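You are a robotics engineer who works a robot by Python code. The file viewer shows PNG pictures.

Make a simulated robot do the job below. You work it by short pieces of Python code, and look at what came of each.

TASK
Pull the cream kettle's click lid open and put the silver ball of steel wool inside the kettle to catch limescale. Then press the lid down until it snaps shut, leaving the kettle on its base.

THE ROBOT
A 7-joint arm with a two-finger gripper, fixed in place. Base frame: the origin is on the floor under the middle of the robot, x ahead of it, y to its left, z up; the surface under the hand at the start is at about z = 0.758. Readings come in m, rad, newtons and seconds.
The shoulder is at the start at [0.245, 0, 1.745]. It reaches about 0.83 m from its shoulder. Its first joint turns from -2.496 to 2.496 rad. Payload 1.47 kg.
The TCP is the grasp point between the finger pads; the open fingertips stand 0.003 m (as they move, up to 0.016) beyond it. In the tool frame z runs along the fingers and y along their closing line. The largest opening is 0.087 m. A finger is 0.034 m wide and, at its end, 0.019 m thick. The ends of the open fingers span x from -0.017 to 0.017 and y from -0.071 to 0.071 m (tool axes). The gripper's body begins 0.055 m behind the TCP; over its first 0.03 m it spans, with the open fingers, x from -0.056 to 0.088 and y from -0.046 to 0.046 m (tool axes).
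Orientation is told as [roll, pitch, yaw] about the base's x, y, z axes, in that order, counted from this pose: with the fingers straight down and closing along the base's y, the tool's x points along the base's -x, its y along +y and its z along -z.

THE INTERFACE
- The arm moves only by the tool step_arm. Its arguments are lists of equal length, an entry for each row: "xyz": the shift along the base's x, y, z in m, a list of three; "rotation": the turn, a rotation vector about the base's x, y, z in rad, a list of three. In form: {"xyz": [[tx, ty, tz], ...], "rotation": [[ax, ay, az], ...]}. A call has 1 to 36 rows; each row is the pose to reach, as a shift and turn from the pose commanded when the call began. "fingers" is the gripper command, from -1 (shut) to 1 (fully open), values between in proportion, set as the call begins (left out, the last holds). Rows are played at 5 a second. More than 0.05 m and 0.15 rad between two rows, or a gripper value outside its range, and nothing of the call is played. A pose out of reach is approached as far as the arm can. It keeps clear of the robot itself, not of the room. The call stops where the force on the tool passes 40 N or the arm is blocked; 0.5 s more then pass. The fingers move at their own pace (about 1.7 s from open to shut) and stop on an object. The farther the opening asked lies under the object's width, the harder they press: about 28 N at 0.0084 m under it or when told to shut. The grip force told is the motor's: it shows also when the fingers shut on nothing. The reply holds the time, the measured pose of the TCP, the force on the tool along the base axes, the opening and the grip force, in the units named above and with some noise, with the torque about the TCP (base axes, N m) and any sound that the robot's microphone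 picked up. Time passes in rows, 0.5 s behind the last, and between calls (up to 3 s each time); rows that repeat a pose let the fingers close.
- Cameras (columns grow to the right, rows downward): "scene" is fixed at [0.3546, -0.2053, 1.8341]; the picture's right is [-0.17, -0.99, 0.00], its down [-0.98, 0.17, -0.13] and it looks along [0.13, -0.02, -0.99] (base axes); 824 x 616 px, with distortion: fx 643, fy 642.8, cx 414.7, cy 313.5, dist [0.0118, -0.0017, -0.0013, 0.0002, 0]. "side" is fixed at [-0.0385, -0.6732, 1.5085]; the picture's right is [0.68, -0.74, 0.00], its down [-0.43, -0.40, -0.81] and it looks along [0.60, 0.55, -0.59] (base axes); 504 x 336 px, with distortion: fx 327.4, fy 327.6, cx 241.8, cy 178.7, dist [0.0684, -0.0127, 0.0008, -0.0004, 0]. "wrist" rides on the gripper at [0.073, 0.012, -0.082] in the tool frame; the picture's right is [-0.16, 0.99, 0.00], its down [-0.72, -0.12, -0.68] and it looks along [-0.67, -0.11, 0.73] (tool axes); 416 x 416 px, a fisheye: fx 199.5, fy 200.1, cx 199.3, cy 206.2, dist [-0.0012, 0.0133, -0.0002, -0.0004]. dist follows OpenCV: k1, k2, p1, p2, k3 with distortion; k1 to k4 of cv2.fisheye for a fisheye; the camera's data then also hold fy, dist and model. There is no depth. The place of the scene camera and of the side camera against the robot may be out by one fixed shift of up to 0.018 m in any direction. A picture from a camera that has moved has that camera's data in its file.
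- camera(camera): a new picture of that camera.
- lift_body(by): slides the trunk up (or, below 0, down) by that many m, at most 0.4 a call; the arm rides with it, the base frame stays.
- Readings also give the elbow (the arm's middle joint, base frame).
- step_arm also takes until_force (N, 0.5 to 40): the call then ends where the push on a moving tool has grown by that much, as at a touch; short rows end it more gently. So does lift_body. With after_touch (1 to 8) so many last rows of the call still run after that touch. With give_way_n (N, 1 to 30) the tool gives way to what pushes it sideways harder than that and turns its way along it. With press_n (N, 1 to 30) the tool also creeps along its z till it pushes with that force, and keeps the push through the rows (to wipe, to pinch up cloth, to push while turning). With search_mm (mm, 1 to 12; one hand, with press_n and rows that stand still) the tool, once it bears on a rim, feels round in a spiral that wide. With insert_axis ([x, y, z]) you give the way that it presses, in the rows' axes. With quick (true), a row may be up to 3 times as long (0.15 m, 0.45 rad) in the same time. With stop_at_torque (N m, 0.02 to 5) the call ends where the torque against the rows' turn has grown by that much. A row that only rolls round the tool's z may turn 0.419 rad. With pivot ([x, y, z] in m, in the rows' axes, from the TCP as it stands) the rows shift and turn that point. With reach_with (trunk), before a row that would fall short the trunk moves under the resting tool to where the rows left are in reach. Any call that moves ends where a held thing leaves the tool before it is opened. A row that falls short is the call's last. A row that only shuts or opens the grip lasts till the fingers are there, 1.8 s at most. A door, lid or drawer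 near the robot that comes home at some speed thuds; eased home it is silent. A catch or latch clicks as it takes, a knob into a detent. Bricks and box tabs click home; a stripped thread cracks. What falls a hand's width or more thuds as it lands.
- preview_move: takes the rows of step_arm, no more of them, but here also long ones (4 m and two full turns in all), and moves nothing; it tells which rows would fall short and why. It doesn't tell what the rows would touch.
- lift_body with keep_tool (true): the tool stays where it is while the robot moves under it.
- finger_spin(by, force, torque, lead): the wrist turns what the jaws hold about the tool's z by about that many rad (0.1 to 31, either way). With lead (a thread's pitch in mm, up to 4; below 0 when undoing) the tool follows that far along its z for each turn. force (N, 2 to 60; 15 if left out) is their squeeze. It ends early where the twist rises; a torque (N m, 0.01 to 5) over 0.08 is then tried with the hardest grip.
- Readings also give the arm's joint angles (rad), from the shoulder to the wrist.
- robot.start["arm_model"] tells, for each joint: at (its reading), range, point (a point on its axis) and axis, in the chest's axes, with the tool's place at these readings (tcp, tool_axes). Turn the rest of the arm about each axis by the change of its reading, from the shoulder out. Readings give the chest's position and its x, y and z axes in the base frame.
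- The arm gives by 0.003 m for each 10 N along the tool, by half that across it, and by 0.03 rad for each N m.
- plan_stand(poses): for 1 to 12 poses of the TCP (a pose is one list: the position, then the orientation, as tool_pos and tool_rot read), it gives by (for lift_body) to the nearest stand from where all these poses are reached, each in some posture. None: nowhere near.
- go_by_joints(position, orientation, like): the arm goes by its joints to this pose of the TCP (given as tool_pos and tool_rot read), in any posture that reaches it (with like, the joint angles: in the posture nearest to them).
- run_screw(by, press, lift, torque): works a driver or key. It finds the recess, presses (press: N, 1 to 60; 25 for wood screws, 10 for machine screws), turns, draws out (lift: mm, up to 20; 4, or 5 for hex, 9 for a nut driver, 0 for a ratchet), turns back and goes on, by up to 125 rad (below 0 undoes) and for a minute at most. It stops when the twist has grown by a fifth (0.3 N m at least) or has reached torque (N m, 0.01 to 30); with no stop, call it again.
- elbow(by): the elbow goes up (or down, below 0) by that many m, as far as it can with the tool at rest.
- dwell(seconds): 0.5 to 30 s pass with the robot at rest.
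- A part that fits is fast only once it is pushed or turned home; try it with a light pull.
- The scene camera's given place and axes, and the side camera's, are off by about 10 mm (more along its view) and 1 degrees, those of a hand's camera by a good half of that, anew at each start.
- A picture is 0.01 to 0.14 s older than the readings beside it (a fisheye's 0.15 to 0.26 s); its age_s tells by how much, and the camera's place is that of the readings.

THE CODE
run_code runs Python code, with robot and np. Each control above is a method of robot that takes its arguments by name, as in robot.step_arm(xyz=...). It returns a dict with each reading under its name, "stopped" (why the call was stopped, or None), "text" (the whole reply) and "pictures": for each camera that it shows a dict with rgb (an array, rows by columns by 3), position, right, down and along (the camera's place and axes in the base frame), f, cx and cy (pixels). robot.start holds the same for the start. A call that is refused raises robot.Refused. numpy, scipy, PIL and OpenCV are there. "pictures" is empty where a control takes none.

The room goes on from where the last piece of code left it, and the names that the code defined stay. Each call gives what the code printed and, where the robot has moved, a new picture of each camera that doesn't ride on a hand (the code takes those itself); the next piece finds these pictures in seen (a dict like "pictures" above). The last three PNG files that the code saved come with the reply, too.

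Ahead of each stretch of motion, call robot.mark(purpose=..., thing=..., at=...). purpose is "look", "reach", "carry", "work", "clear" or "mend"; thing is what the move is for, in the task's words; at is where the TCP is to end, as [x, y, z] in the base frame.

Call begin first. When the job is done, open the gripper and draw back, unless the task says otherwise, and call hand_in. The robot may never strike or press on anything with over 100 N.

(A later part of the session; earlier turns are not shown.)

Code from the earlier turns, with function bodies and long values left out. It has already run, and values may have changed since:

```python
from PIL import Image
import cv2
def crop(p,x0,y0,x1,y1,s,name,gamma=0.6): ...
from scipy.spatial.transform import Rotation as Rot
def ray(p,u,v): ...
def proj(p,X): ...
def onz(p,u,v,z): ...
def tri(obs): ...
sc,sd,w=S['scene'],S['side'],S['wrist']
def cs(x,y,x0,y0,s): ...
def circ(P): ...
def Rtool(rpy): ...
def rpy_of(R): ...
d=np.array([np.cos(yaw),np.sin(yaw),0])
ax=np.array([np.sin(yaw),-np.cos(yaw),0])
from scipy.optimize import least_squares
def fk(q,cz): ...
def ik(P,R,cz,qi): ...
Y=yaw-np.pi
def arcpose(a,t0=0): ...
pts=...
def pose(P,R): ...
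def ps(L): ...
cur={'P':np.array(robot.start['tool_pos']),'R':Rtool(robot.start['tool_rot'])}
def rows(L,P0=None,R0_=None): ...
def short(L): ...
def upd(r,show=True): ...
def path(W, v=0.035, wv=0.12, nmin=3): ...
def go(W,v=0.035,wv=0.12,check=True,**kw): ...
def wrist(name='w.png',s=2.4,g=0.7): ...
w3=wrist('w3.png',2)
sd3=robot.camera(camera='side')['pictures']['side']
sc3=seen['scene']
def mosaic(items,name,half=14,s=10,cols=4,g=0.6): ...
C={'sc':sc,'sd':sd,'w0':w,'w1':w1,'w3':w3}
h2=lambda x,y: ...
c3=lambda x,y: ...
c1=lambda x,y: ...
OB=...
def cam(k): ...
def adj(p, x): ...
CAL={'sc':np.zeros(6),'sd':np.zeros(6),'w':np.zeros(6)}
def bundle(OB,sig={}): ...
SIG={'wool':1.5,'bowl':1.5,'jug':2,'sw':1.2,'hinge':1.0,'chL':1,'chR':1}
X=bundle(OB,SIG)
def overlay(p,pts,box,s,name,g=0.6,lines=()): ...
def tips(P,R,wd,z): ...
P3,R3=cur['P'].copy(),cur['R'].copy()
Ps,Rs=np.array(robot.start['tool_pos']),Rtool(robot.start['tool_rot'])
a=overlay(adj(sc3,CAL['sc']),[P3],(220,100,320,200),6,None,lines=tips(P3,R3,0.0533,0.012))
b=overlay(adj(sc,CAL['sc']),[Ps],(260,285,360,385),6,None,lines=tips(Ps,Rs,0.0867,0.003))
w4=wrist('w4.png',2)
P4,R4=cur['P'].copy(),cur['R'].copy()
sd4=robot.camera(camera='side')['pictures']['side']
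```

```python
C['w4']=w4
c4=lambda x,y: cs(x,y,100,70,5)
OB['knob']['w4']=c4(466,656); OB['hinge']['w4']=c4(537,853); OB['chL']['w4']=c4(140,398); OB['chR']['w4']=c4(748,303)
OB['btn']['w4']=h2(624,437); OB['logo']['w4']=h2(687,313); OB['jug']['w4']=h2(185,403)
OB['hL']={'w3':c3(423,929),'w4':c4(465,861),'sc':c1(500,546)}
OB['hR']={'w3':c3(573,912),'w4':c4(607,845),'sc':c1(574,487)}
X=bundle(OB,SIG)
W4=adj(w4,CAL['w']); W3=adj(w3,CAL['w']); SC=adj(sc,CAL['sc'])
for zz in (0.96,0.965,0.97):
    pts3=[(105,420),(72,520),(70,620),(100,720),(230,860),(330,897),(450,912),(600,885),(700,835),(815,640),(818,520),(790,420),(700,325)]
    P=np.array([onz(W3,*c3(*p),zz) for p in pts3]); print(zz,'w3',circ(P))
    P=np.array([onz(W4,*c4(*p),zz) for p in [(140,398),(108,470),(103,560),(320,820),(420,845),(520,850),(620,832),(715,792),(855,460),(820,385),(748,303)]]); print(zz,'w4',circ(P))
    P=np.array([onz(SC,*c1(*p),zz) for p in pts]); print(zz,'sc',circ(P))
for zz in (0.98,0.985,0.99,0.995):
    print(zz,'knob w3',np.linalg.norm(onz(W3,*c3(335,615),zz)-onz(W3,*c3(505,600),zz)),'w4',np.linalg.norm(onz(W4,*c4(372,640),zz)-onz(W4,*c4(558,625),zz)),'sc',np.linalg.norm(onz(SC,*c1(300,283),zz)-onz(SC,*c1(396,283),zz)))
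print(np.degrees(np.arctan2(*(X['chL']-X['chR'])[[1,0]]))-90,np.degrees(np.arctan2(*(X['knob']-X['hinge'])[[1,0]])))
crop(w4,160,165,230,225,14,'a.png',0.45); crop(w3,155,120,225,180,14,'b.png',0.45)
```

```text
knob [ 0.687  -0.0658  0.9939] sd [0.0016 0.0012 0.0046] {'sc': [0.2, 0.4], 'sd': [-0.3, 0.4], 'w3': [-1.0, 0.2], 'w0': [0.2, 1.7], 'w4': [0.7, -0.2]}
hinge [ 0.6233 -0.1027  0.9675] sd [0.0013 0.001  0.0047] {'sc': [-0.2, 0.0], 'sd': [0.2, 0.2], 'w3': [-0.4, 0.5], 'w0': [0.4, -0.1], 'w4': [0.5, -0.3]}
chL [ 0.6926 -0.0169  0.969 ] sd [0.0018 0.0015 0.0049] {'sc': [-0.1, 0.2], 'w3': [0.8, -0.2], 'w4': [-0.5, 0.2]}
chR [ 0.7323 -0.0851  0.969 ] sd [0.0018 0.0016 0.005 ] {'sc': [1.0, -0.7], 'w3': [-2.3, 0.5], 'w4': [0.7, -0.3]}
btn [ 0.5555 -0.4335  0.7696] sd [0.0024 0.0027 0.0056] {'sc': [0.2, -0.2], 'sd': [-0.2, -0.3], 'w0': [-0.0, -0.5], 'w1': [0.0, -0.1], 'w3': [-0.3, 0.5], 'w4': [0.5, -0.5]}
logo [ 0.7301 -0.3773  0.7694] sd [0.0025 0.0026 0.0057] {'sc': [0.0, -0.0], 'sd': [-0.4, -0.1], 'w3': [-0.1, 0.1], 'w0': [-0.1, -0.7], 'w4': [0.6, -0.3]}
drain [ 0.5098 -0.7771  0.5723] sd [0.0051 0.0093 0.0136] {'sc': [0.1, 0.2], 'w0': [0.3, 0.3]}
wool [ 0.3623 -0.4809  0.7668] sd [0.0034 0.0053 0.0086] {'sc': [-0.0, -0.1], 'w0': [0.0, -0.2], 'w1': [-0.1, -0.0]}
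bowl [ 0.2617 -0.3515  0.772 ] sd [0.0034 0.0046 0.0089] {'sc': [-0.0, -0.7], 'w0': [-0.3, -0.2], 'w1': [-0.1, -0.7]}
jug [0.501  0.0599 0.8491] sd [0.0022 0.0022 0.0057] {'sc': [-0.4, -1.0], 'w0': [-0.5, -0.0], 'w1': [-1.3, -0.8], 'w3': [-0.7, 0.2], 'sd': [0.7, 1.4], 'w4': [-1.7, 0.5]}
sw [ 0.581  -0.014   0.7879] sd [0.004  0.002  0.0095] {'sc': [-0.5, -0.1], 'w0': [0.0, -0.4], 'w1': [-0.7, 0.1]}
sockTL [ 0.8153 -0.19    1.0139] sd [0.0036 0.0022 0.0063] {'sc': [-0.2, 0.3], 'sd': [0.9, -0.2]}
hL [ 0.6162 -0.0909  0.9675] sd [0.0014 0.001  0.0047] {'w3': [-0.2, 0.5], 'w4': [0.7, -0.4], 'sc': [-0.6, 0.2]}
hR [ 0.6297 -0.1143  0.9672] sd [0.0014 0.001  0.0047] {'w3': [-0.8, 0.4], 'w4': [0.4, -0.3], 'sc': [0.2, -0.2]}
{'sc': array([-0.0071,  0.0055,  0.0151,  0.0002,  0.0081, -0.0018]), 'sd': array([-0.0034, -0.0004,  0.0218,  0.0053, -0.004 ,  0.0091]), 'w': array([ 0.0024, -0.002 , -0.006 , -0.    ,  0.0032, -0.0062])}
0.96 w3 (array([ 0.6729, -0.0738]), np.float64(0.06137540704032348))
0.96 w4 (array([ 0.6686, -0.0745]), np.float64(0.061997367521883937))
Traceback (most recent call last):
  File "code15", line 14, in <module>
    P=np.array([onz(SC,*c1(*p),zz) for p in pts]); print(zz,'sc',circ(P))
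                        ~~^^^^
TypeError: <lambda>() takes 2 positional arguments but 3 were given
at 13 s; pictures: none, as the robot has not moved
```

```python
ptsS=[(185,330),(186,390),(215,465),(280,528),(380,553),(470,537),(560,475),(605,390),(605,310),(570,230),(500,165),(420,145)]
for zz in (0.965,0.97,0.975):
    P=np.array([onz(W3,*c3(*p),zz) for p in pts3]); print(zz,'w3',circ(P))
    P=np.array([onz(W4,*c4(*p),zz) for p in [(140,398),(108,470),(103,560),(320,820),(420,845),(520,850),(620,832),(715,792),(855,460),(820,385),(748,303)]]); print(zz,'w4',circ(P))
    P=np.array([onz(SC,*c1(*p),zz) for p in ptsS]); print(zz,'sc',circ(P))
for zz in (0.98,0.985,0.99,0.995):
    print(zz,'knob w3',np.linalg.norm(onz(W3,*c3(335,615),zz)-onz(W3,*c3(505,600),zz)),'w4',np.linalg.norm(onz(W4,*c4(372,640),zz)-onz(W4,*c4(558,625),zz)),'sc',np.linalg.norm(onz(SC,*c1(300,283),zz)-onz(SC,*c1(396,283),zz)))
print(np.degrees(np.arctan2(*(X['chL']-X['chR'])[[1,0]]))-90,np.degrees(np.arctan2(*(X['knob']-X['hinge'])[[1,0]])))
def ring(c,r,z,n=60): return [np.array([c[0]+r*np.cos(t),c[1]+r*np.sin(t),z]) for t in np.linspace(0,2*np.pi,n)]
k=X['knob']
a=overlay(W4,[],(160,165,230,225),8,None,0.45,[ring(k,0.012,k[2]),ring(k,0.012,k[2]-0.009)])
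b=overlay(W3,[],(155,120,225,180),8,None,0.45,[ring(k,0.012,k[2]),ring(k,0.012,k[2]-0.009)])
a2=overlay(W4,[],(160,165,230,225),8,None,0.45); b2=overlay(W3,[],(155,120,225,180),8,None,0.45)
Image.fromarray(np.vstack([np.hstack([a,b]),np.hstack([a2,b2])])).save('a.png')
```

```text
0.965 w3 (array([ 0.6754, -0.0731]), np.float64(0.05956875010267833))
0.965 w4 (array([ 0.6724, -0.0731]), np.float64(0.059473699369482755))
0.965 sc (array([ 0.6774, -0.0714]), np.float64(0.05838248308405691))
0.97 w3 (array([ 0.6779, -0.0723]), np.float64(0.05776209316504185))
0.97 w4 (array([ 0.6762, -0.0718]), np.float64(0.056950031217076626))
0.97 sc (array([ 0.6755, -0.0721]), np.float64(0.058040420826358255))
0.975 w3 (array([ 0.6804, -0.0715]), np.float64(0.055955436227396106))
0.975 w4 (array([ 0.6799, -0.0704]), np.float64(0.054426363064672856))
0.975 sc (array([ 0.6736, -0.0729]), np.float64(0.0576983585686595))
0.98 knob w3 0.023754518193013486 w4 0.025322916140915967 sc 0.025870785710642268
0.985 knob w3 0.02296195618779981 w4 0.02409163832193552 sc 0.025716497168009726
0.99 knob w3 0.022169394182586115 w4 0.02286036050295505 sc 0.025562208625377173
0.995 knob w3 0.02137683217737243 w4 0.021629082683974645 sc 0.025407920082744683
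30.178534916870518 30.06166793810068
at 13 s; pictures: a.png
```

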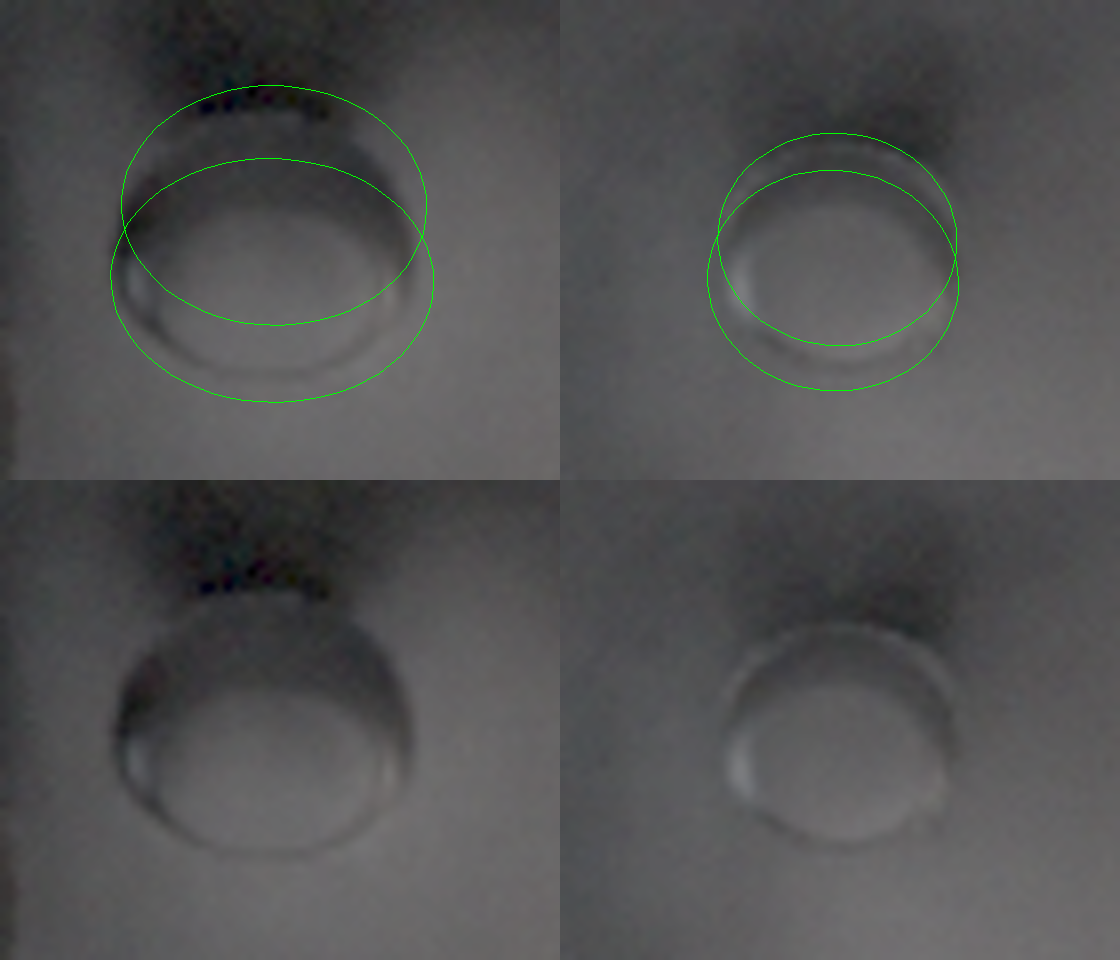

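```python
G=np.array([0.687,-0.0658,0.993]); RY=Rtool([0,0,Y])
robot.mark(purpose='reach',thing="kettle's lid knob",at=G.tolist())
cmdP=np.array([0.6868,-0.0664,1.0])
L=[(cmdP+(G-cmdP)*f,RY) for f in (0.4,0.8,1,1,1,1,1,1)]
upd(robot.step_arm(**rows(L,cmdP,RY),fingers=-1))
w5=wrist('w5.png',2); P5,R5=cur['P'].copy(),cur['R'].copy()
crop(w5,100,110,310,280,5,'a.png',0.5)
sd5=robot.camera(camera='side')['pictures']['side']
crop(sd5,225,100,295,180,12,'b.png')
```

```text
t: 14.5
tool_pos: [0.6874, -0.0661, 0.9953]
tool_rot: [0.0, -0.009, -2.617]
ft_force: [-1.4, 2.6, 9.8]
mean force: [-2.13, 1.71, 9.97]
ft_torque: [-0.07, 0.11, -0.01]
gripper_width: 0.0156
finger_force: 28.7
joint angles: [-0.644, 0.389, 0.517, 0.063, 0.337, -0.536, 2.279]
elbow: [0.5344, -0.0081, 1.2352]
joints allow a turn about the tool's z of: [0.698, -5.411]
trunk travel left (down, up): [-0.745, 0.495]
chest position: [0.0006, -0.0007, 1.3689]
chest axes: [[1.0, 0.0, 0.0009], [0.0, 1.0, 0.0002], [-0.0009, -0.0002, 1.0]]
at 15 s; pictures: scene, side, w5.png, a.png, b.png
```

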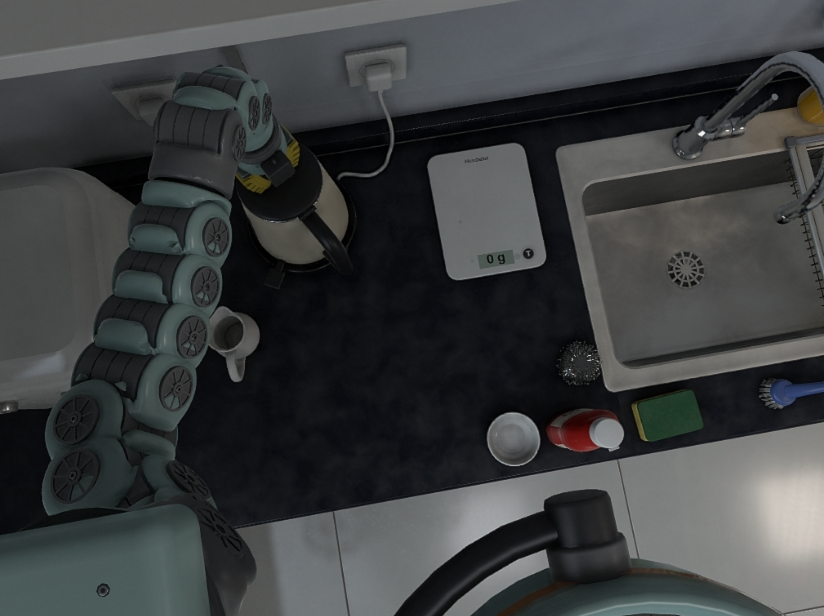

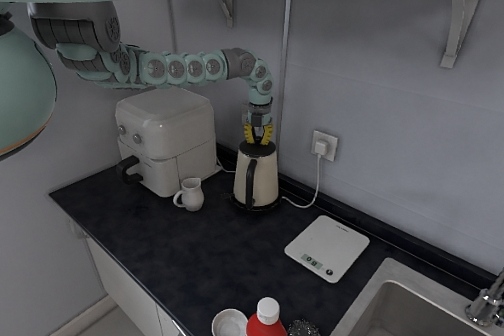

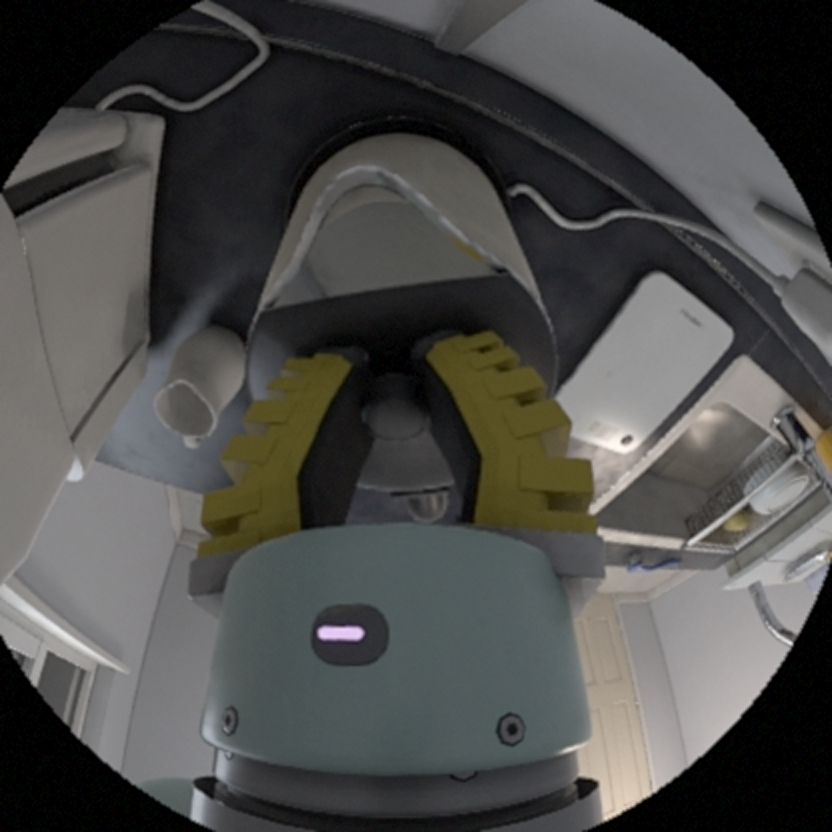

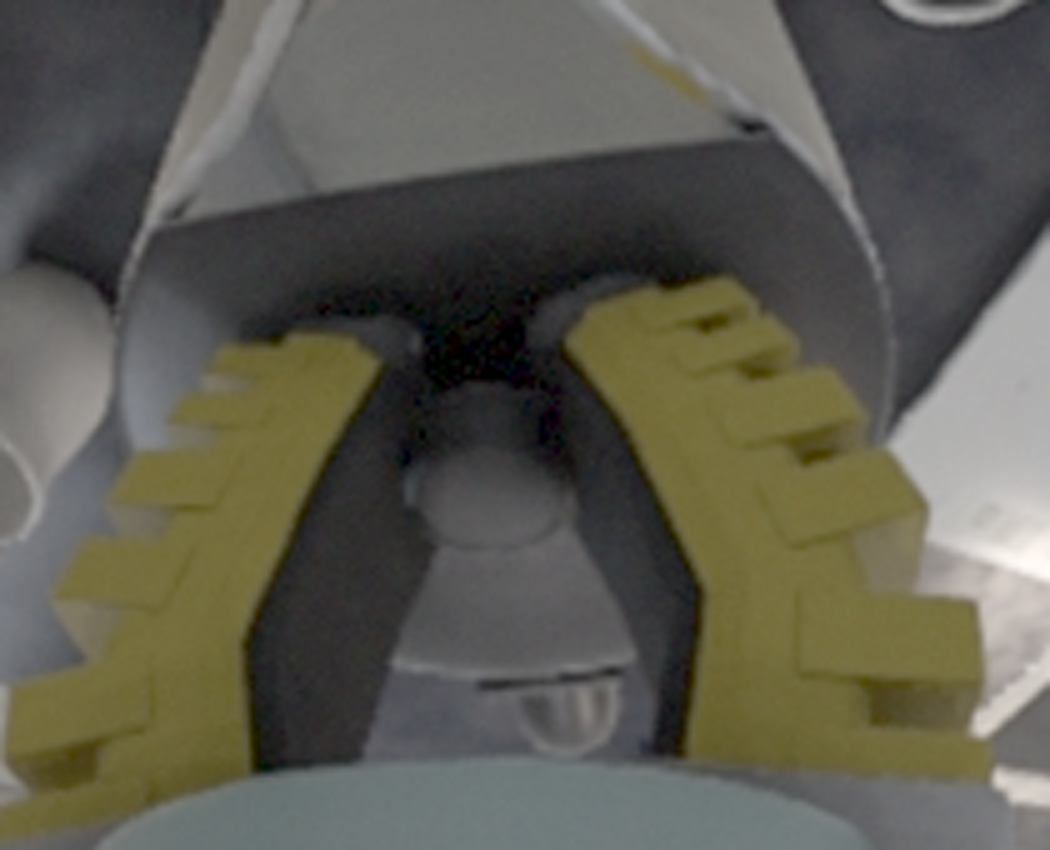

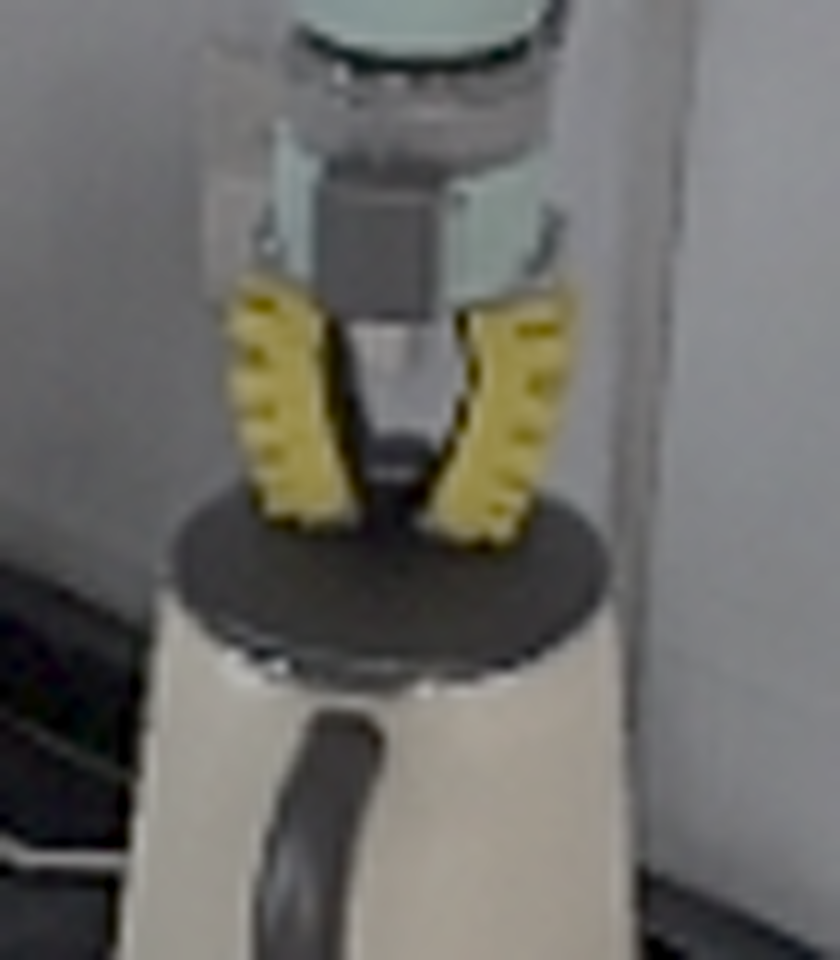

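```python
H=np.array([0.623,-0.1027,0.968]); G0=np.array([0.6868,-0.0657,0.996])
def arc(a,H_=None,G_=None):
    H_=H if H_ is None else H_; G_=G0 if G_ is None else G_
    Q=Rot.from_rotvec(ax*np.radians(a)); return H_+Q.apply(G_-H_),Q.as_matrix()@RY
cmd={'P':G.copy(),'R':RY}
def play(L,**kw):
    r=upd(robot.step_arm(**rows(L,cmd['P'],cmd['R']),**kw))
    if r['stopped'] is None: cmd['P'],cmd['R']=L[-1]
    else: cmd['P'],cmd['R']=cur['P'].copy(),cur['R'].copy()
    return r
print(short([arc(a) for a in range(0,111,10)]))
robot.mark(purpose='work',thing="kettle's click lid",at=arc(90)[0].tolist())
r=play([arc(a) for a in (0,1.5,3,5,7.5,10.5,14)])
w6=wrist('w6.png',2)
sd6=robot.camera(camera='side')['pictures']['side']
a=overlay(sd5,[],(215,95,300,225),7,None); b=overlay(sd6,[],(215,95,300,225),7,None)
Image.fromarray(np.hstack([a,b])).save('b.png')
```

```text
ok
t: 16.4
tool_pos: [0.6806, -0.0694, 1.0147]
tool_rot: [0.007, 0.24, -2.613]
ft_force: [-0.4, 2.3, 1.8]
ft_torque: [-0.21, 0.08, -0.02]
gripper_width: 0.015
finger_force: 29.3
joint angles: [-0.485, 0.195, 0.621, 0.258, 1.121, -0.569, 2.587]
elbow: [0.4755, -0.0878, 1.2006]
joints allow a turn about the tool's z of: [0.349, -5.585]
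trunk travel left (down, up): [-0.745, 0.495]
chest position: [0.0004, -0.0007, 1.3686]
chest axes: [[1.0, 0.0001, 0.0005], [-0.0001, 1.0, 0.0001], [-0.0005, -0.0001, 1.0]]
at 16 s; pictures: scene, side, w6.png, b.png
```

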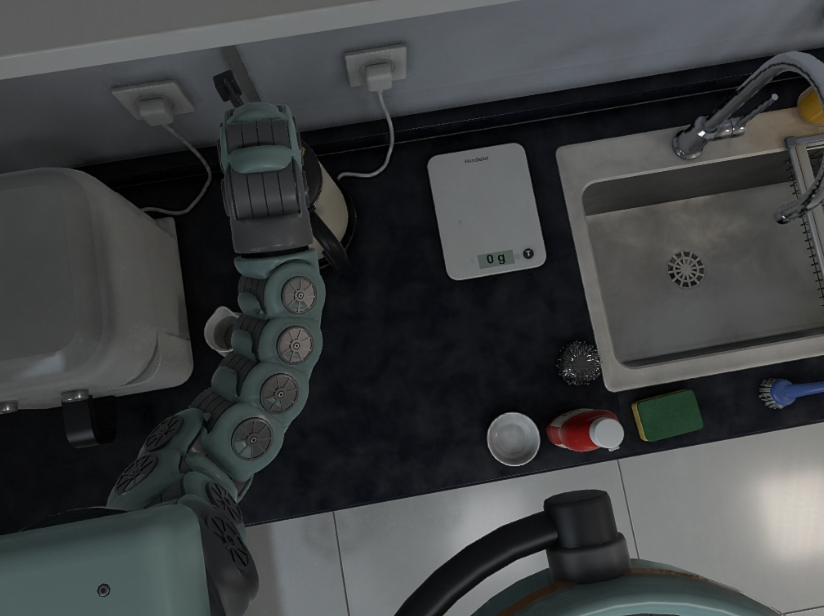

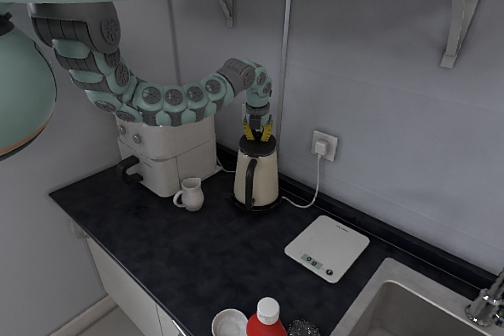

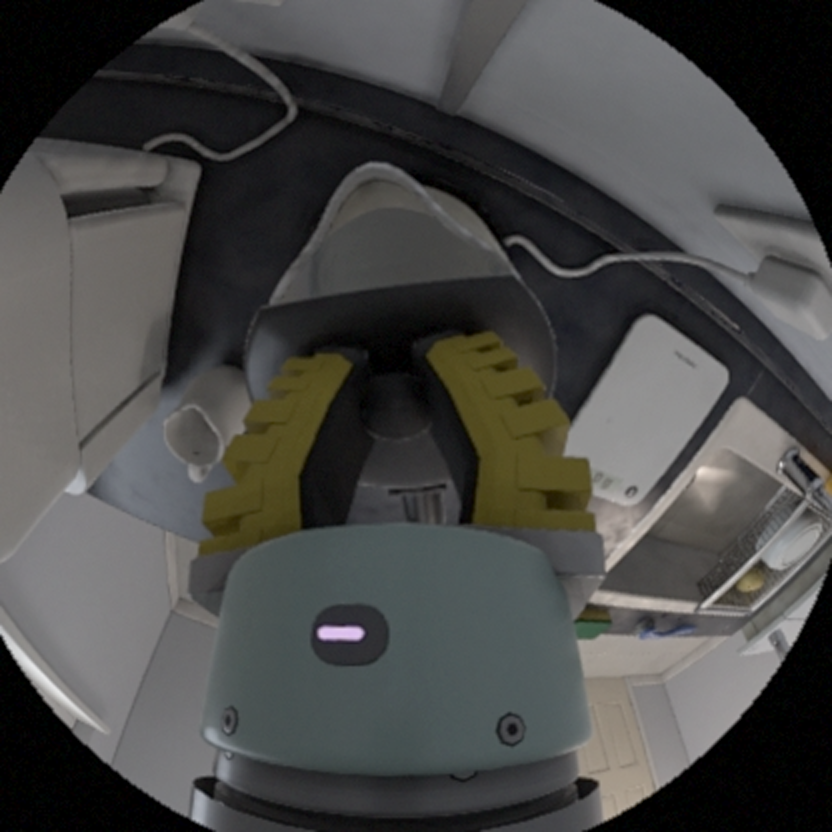

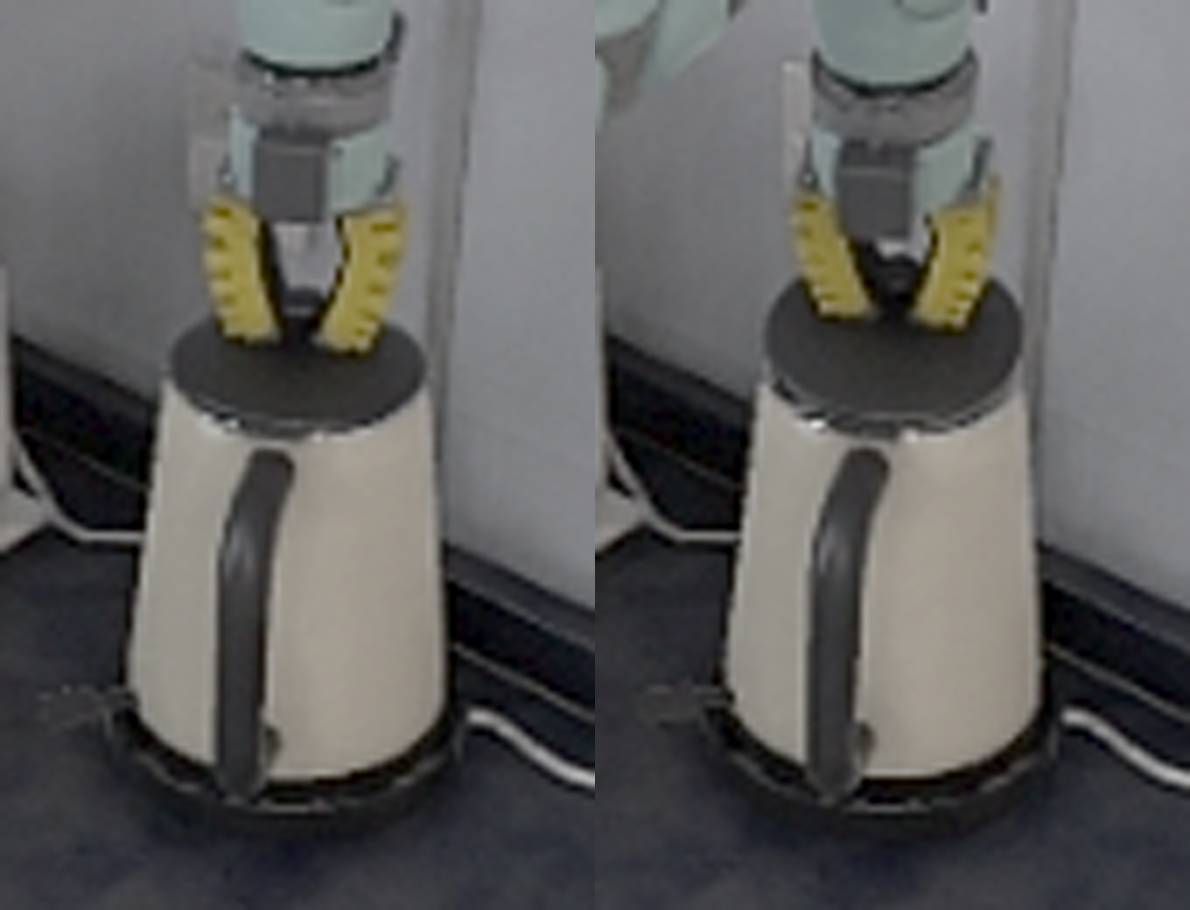

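```python
G0=G0-ax*0.0005
L=[arc(a) for a in (17,22,28,34,40,46,52,58,63,67,70)]
print(short(L+[arc(a) for a in (80,90,100,110)]))
r=play(L,until_force=4)
w7=wrist('w7.png',2)
sd7=robot.camera(camera='side')['pictures']['side']
a=overlay(sd5,[],(215,95,300,225),7,None); b=overlay(sd7,[],(215,95,300,225),7,None)
Image.fromarray(np.hstack([a,b])).save('b.png')
def ang(R): return np.degrees(Rot.from_matrix(R@RY.T).as_rotvec()@ax)
print(ang(cur['R']),cur['P']-arc(ang(cur['R']))[0])
```

```text
ok
t: 17.7
tool_pos: [0.6768, -0.0707, 1.0197]
tool_rot: [0.012, 0.335, -2.608]
ft_force: [1.3, 1.0, 1.2]
ft_torque: [0.03, 0.07, -0.06]
gripper_width: 0.015
finger_force: 29.1
joint angles: [-0.298, 0.176, 0.599, 0.326, 1.222, -0.56, 2.677]
elbow: [0.4573, -0.1152, 1.1897]
joints allow a turn about the tool's z of: [0.349, -5.585]
trunk travel left (down, up): [-0.747, 0.493]
chest position: [-0.0001, -0.0008, 1.3631]
chest axes: [[1.0, 0.0, 0.0004], [0.0, 1.0, 0.0002], [-0.0004, -0.0002, 1.0]]
stopped in row 3: the force on the tool changed by as much as was asked; the commanded pose now lies on the row's line, as far along as the tool got
19.19706584362596 [0.0018 0.0012 0.001 ]
at 18 s; pictures: scene, side, w7.png, b.png
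```

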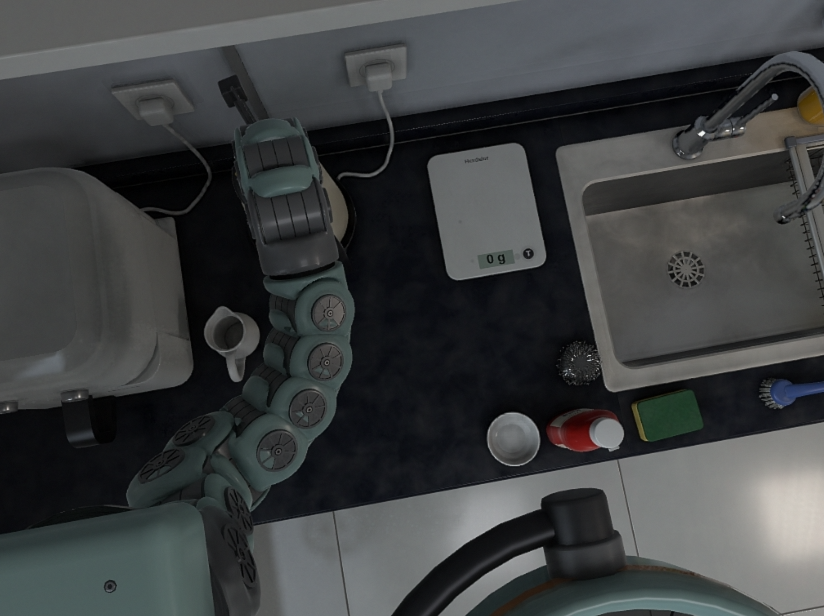

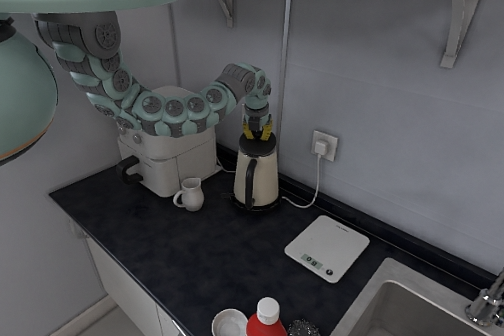

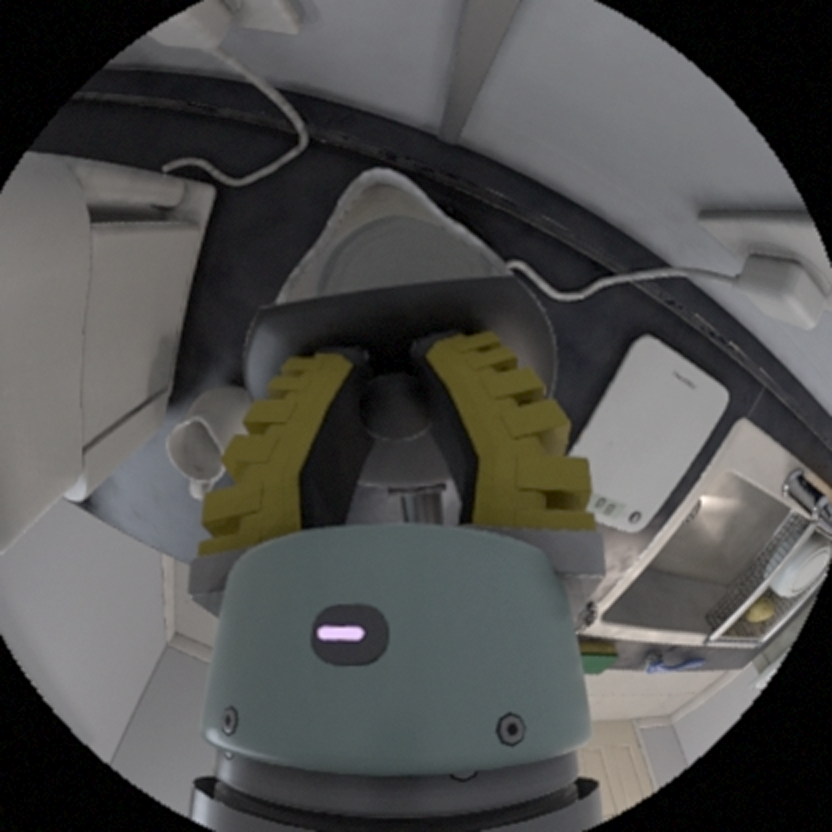

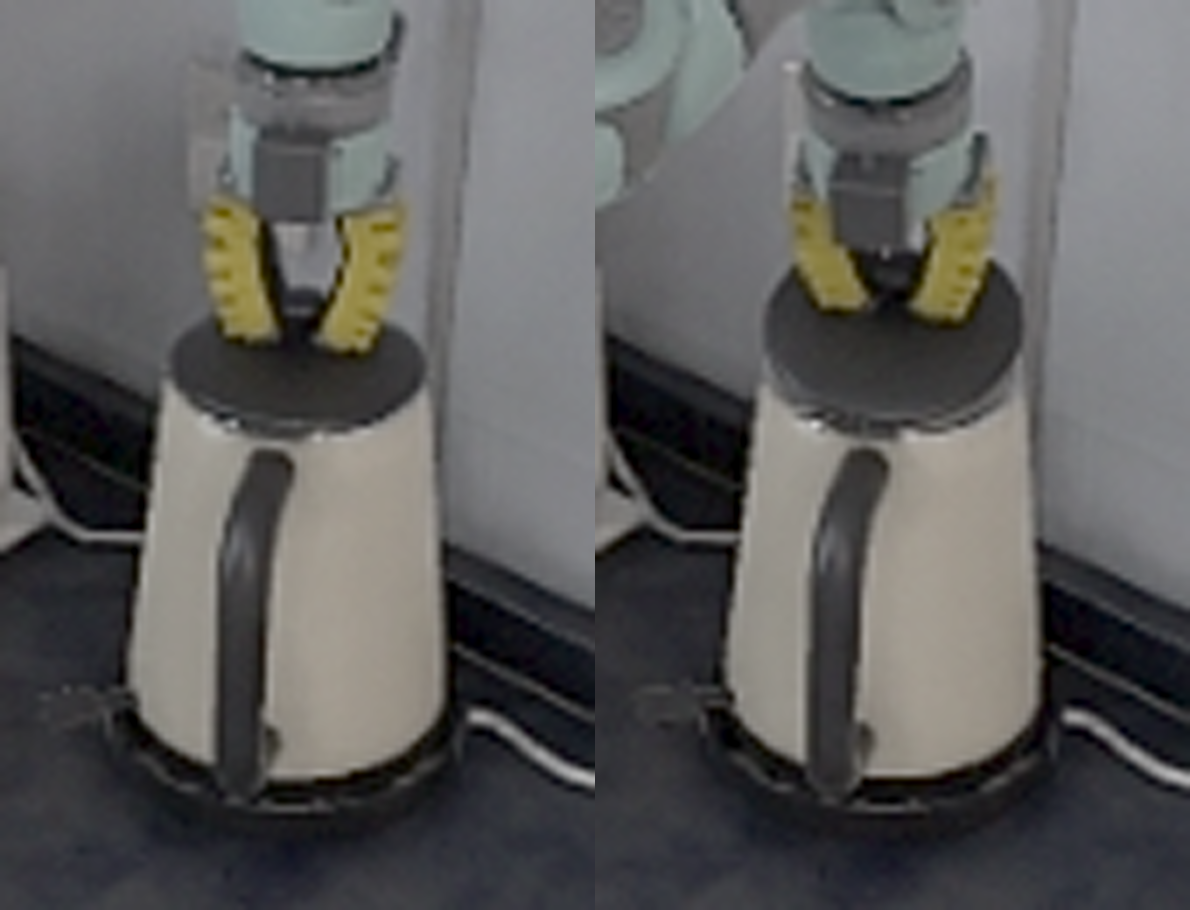

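```python
a0=19.0
cmd['P'],cmd['R']=cur['P'].copy(),arc(a0)[1]
G0=H+Rot.from_rotvec(-ax*np.radians(a0)).apply(cur['P']-H); print(G0)
L=[arc(a) for a in (21,24.5,29,34,39,44,49,54,57.5,60)]
r=play(L,until_force=9)
w8=wrist('w8.png',2)
sd8=robot.camera(camera='side')['pictures']['side']
a=overlay(sd5,[],(215,95,300,225),7,None); b=overlay(sd8,[],(215,95,300,225),7,None)
Image.fromarray(np.hstack([a,b])).save('b.png')
print(ang(cur['R']),cur['P']-arc(ang(cur['R']))[0])
```

```text
[ 0.6884 -0.064   0.9965]
t: 20.5
tool_pos: [0.6334, -0.0956, 1.0492]
tool_rot: [0.032, 1.057, -2.595]
ft_force: [2.4, 1.1, -0.4]
ft_torque: [-0.01, -0.16, 0.14]
gripper_width: 0.0152
finger_force: 28.5
joint angles: [0.482, 0.052, 0.417, 0.469, 1.611, -0.377, 2.34]
elbow: [0.313, -0.1619, 1.1139]
joints allow a turn about the tool's z of: [0.698, -5.236]
trunk travel left (down, up): [-0.738, 0.502]
chest position: [0.0007, 0.0, 1.3621]
chest axes: [[1.0, 0.0, 0.0001], [0.0, 1.0, 0.0003], [-0.0001, -0.0003, 1.0]]
60.570577413092025 [-0.      0.0001  0.001 ]
at 20 s; pictures: scene, side, w8.png, b.png
```

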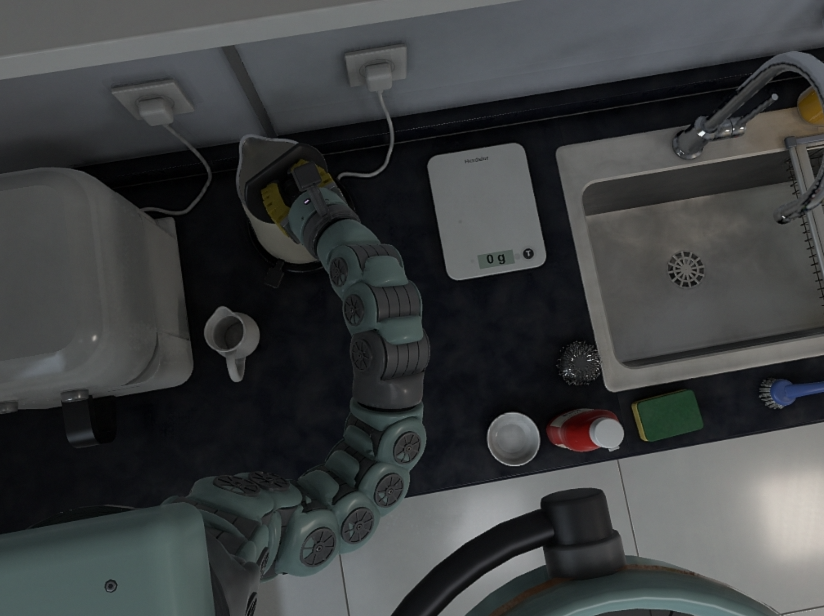

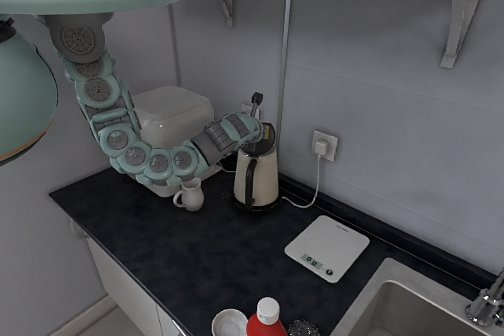

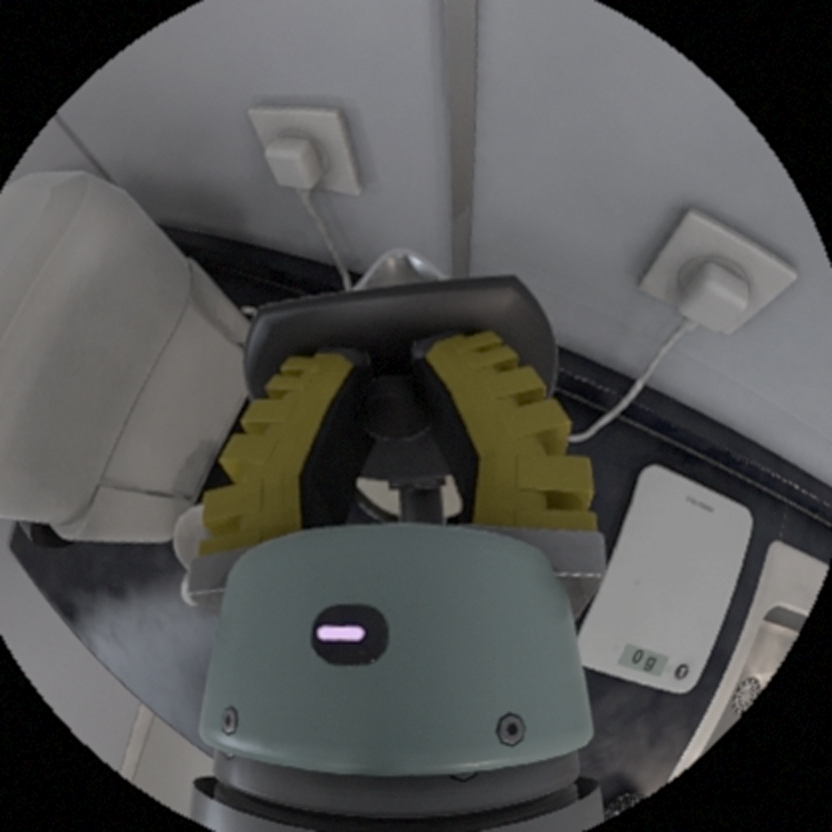

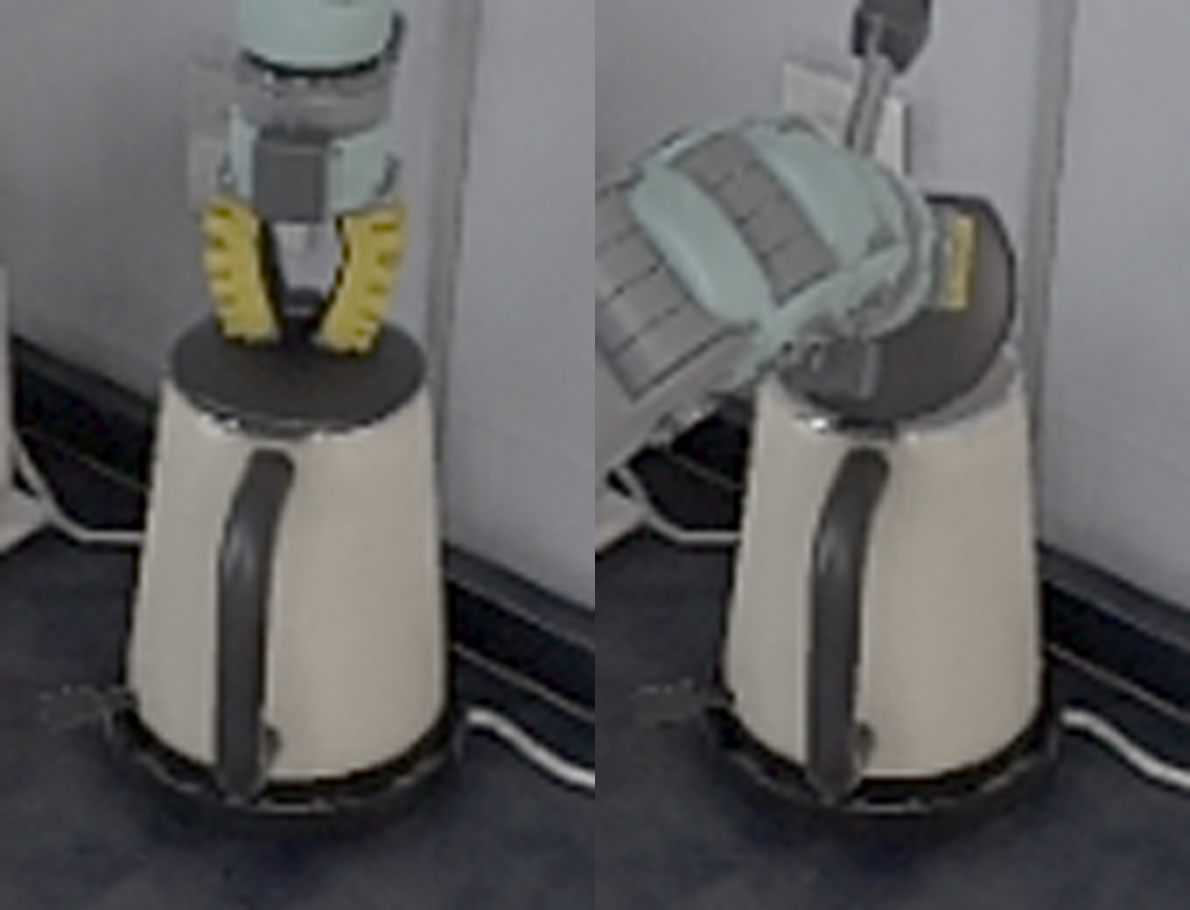

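```python
C['w8']=w8
OB['hinge']['w8']=h2(416,482); OB['hL']['w8']=h2(389,485); OB['hR']['w8']=h2(443,479)
OB['btn']['w8']=h2(682,672); OB['logo']['w8']=h2(700,504); OB['drain']['w8']=h2(747,695); OB['sockTL']['w8']=h2(692,210)
OB['sockTR']={'sc':(407,44),'sd':(338,137),'w8':h2(798,272)}
OB['sLTL']={'sc':(111,90),'sd':(242,103),'w8':h2(248,107)}
OB['sLTR']={'sc':(175,79),'sd':(260,109),'w8':h2(340,108)}
X=bundle(OB,SIG)
mosaic([(C[k],*uv) for n in ['hinge','hL','hR','btn','logo','drain','sockTL','sockTR','sLTL','sLTR'] for k,uv in OB[n].items() if k=='w8' or n[0]=='s'],'m.png',half=12,s=7,cols=6)
```

```text
knob [ 0.6883 -0.0648  0.998 ] sd [0.0014 0.0009 0.001 ] {'sc': [-0.2, 0.5], 'sd': [-0.2, 0.7], 'w3': [-0.9, 0.2], 'w0': [0.4, 1.3], 'w4': [1.0, -0.2]}
hinge [ 0.6238 -0.1022  0.972 ] sd [0.0011 0.0009 0.0011] {'sc': [-0.3, 0.1], 'sd': [0.1, 0.3], 'w3': [-0.4, 0.6], 'w0': [0.4, -0.3], 'w4': [0.5, -0.2], 'w8': [0.3, -0.2]}
chL [ 0.6942 -0.0157  0.9733] sd [0.0017 0.0011 0.0019] {'sc': [-0.6, 0.3], 'w3': [0.8, -0.4], 'w4': [-0.3, 0.3]}
chR [ 0.734  -0.0843  0.9726] sd [0.0016 0.0012 0.0021] {'sc': [0.7, -0.4], 'w3': [-2.1, 0.3], 'w4': [0.9, -0.2]}
btn [ 0.5568 -0.4335  0.7759] sd [0.0016 0.0025 0.0025] {'sc': [0.3, -0.2], 'sd': [-0.3, -0.3], 'w0': [-0.3, -0.5], 'w1': [-0.0, 0.3], 'w3': [-0.6, 0.0], 'w4': [0.2, -0.9], 'w8': [0.0, 0.4]}
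logo [ 0.7321 -0.3772  0.7764] sd [0.0017 0.0023 0.0024] {'sc': [-0.2, 0.1], 'sd': [-0.2, -0.2], 'w3': [0.3, -0.1], 'w0': [-0.3, -0.6], 'w4': [1.0, -0.3], 'w8': [-0.3, 0.6]}
drain [ 0.5155 -0.7828  0.5651] sd [0.0032 0.0074 0.0087] {'sc': [0.2, -0.4], 'w0': [0.9, -0.2], 'w8': [-0.1, 0.8]}
wool [ 0.3634 -0.4799  0.7714] sd [0.0029 0.0049 0.0069] {'sc': [0.0, -0.1], 'w0': [-0.0, -0.4], 'w1': [0.0, 0.2]}
bowl [ 0.2631 -0.35    0.7772] sd [0.0031 0.0041 0.0073] {'sc': [-0.0, -0.5], 'w0': [-0.2, -0.3], 'w1': [-0.0, -0.3]}
jug [0.5015 0.0604 0.854 ] sd [0.002  0.0022 0.0031] {'sc': [-0.2, -0.2], 'w0': [-0.6, 0.0], 'w1': [-1.4, -0.1], 'w3': [-0.9, -0.0], 'sd': [0.6, 1.3], 'w4': [-1.7, 0.3]}
sw [ 0.5847 -0.0127  0.7882] sd [0.0038 0.0019 0.0081] {'sc': [-0.4, -0.1], 'w0': [0.0, -0.4], 'w1': [-0.6, 0.1]}
sockTL [ 0.8131 -0.192   1.0241] sd [0.0027 0.0016 0.0023] {'sc': [0.9, 0.7], 'sd': [1.4, -0.7], 'w8': [-0.7, -0.6]}
hL [ 0.6168 -0.0905  0.9718] sd [0.0011 0.0008 0.0009] {'w3': [-0.2, 0.6], 'w4': [0.9, -0.4], 'sc': [-0.7, 0.3], 'w8': [-0.1, -0.1]}
hR [ 0.6304 -0.1137  0.9716] sd [0.0011 0.0009 0.0009] {'w3': [-0.9, 0.4], 'w4': [0.3, -0.3], 'sc': [-0.0, -0.1], 'w8': [0.4, 0.0]}
sockTR [ 0.8134 -0.2739  1.0237] sd [0.0023 0.0019 0.0019] {'sc': [-0.3, -0.1], 'sd': [-0.1, 0.5], 'w8': [0.2, 0.0]}
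sLTL [0.8123 0.1178 1.0277] sd [0.0028 0.0027 0.0023] {'sc': [0.1, -0.3], 'sd': [-0.0, -0.1], 'w8': [-0.3, 0.3]}
sLTR [0.8138 0.0339 1.0276] sd [0.0028 0.002  0.0022] {'sc': [0.2, -0.3], 'sd': [-0.3, -0.0], 'w8': [-0.2, 0.2]}
{'sc': array([-0.0051,  0.0157,  0.0098,  0.0122,  0.0055,  0.0012]), 'sd': array([-0.0022,  0.0007,  0.0195,  0.0108, -0.0048,  0.0044]), 'w': array([ 0.0014, -0.0013, -0.0114, -0.0078,  0.0067, -0.0059])}
at 20 s; pictures: m.png
```

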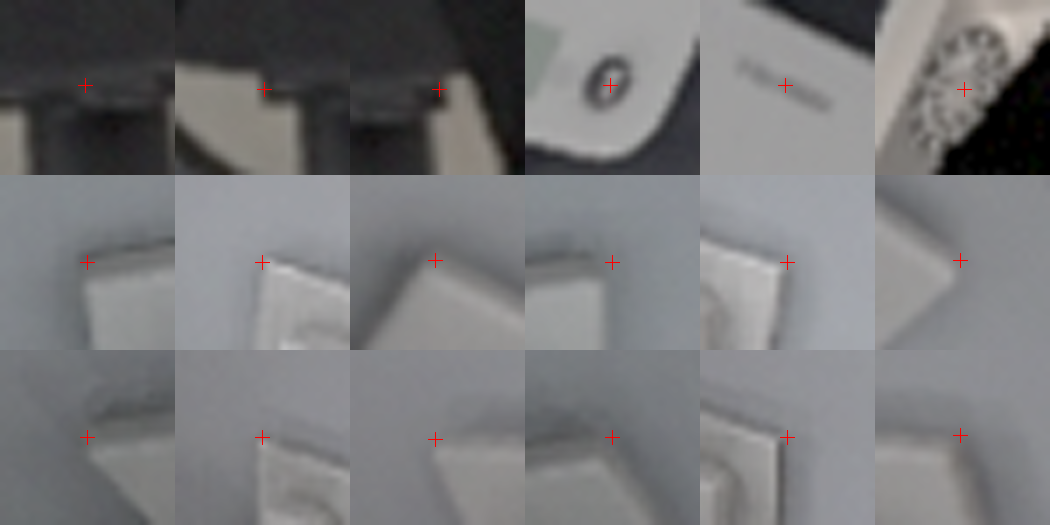

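```python
H=np.array([0.6237,-0.1021,0.971])
G0=H+Rot.from_rotvec(-ax*np.radians(60)).apply(cmd['P']+d*0.0005-H); print(G0)
L=[arc(a) for a in (62,65,68,71,74,77,80,82.5,85,87,89,90)]
print(short(L))
r=play(L,until_force=4.5)
def look(tag):
    p=wrist('w.png',2)
    s_=robot.camera(camera='side')['pictures']['side']; c_=robot.camera(camera='scene')['pictures']['scene']
    a=overlay(sd5,[],(215,95,300,225),5,None); b=overlay(s_,[],(215,95,300,225),5,None)
    e=overlay(sc,[],(225,120,365,302),650/182,None); f=overlay(c_,[],(225,120,365,302),650/182,None)
    Image.fromarray(np.hstack([a,b])).save('b.png'); Image.fromarray(np.hstack([e,f])).save('c.png')
    PIC[tag]=(p,s_,c_,cur['P'].copy(),cur['R'].copy())
PIC={}
look('o90')
print(ang(cur['R']),cur['P']-arc(ang(cur['R']))[0])
```

```text
[ 0.6868 -0.0649  0.9984]
ok
t: 21.9
tool_pos: [0.6251, -0.1003, 1.0503]
tool_rot: [0.034, 1.175, -2.591]
ft_force: [-1.2, 0.7, 0.7]
ft_torque: [0.05, 0.06, -0.04]
gripper_width: 0.0155
finger_force: 28.4
joint angles: [0.567, 0.04, 0.354, 0.459, 1.672, -0.377, 2.164]
elbow: [0.3052, -0.1548, 1.0957]
joints allow a turn about the tool's z of: [0.873, -5.061]
trunk travel left (down, up): [-0.737, 0.503]
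chest position: [0.0006, -0.0001, 1.3621]
chest axes: [[1.0, 0.0, 0.0], [0.0, 1.0, 0.0001], [0.0, -0.0001, 1.0]]
stopped in row 5: the force on the tool changed by as much as was asked; the commanded pose now lies on the row's line, as far along as the tool got
67.33155405436418 [-0.0009 -0.0002  0.0012]
at 22 s; pictures: scene, side, w.png, b.png, c.png
```

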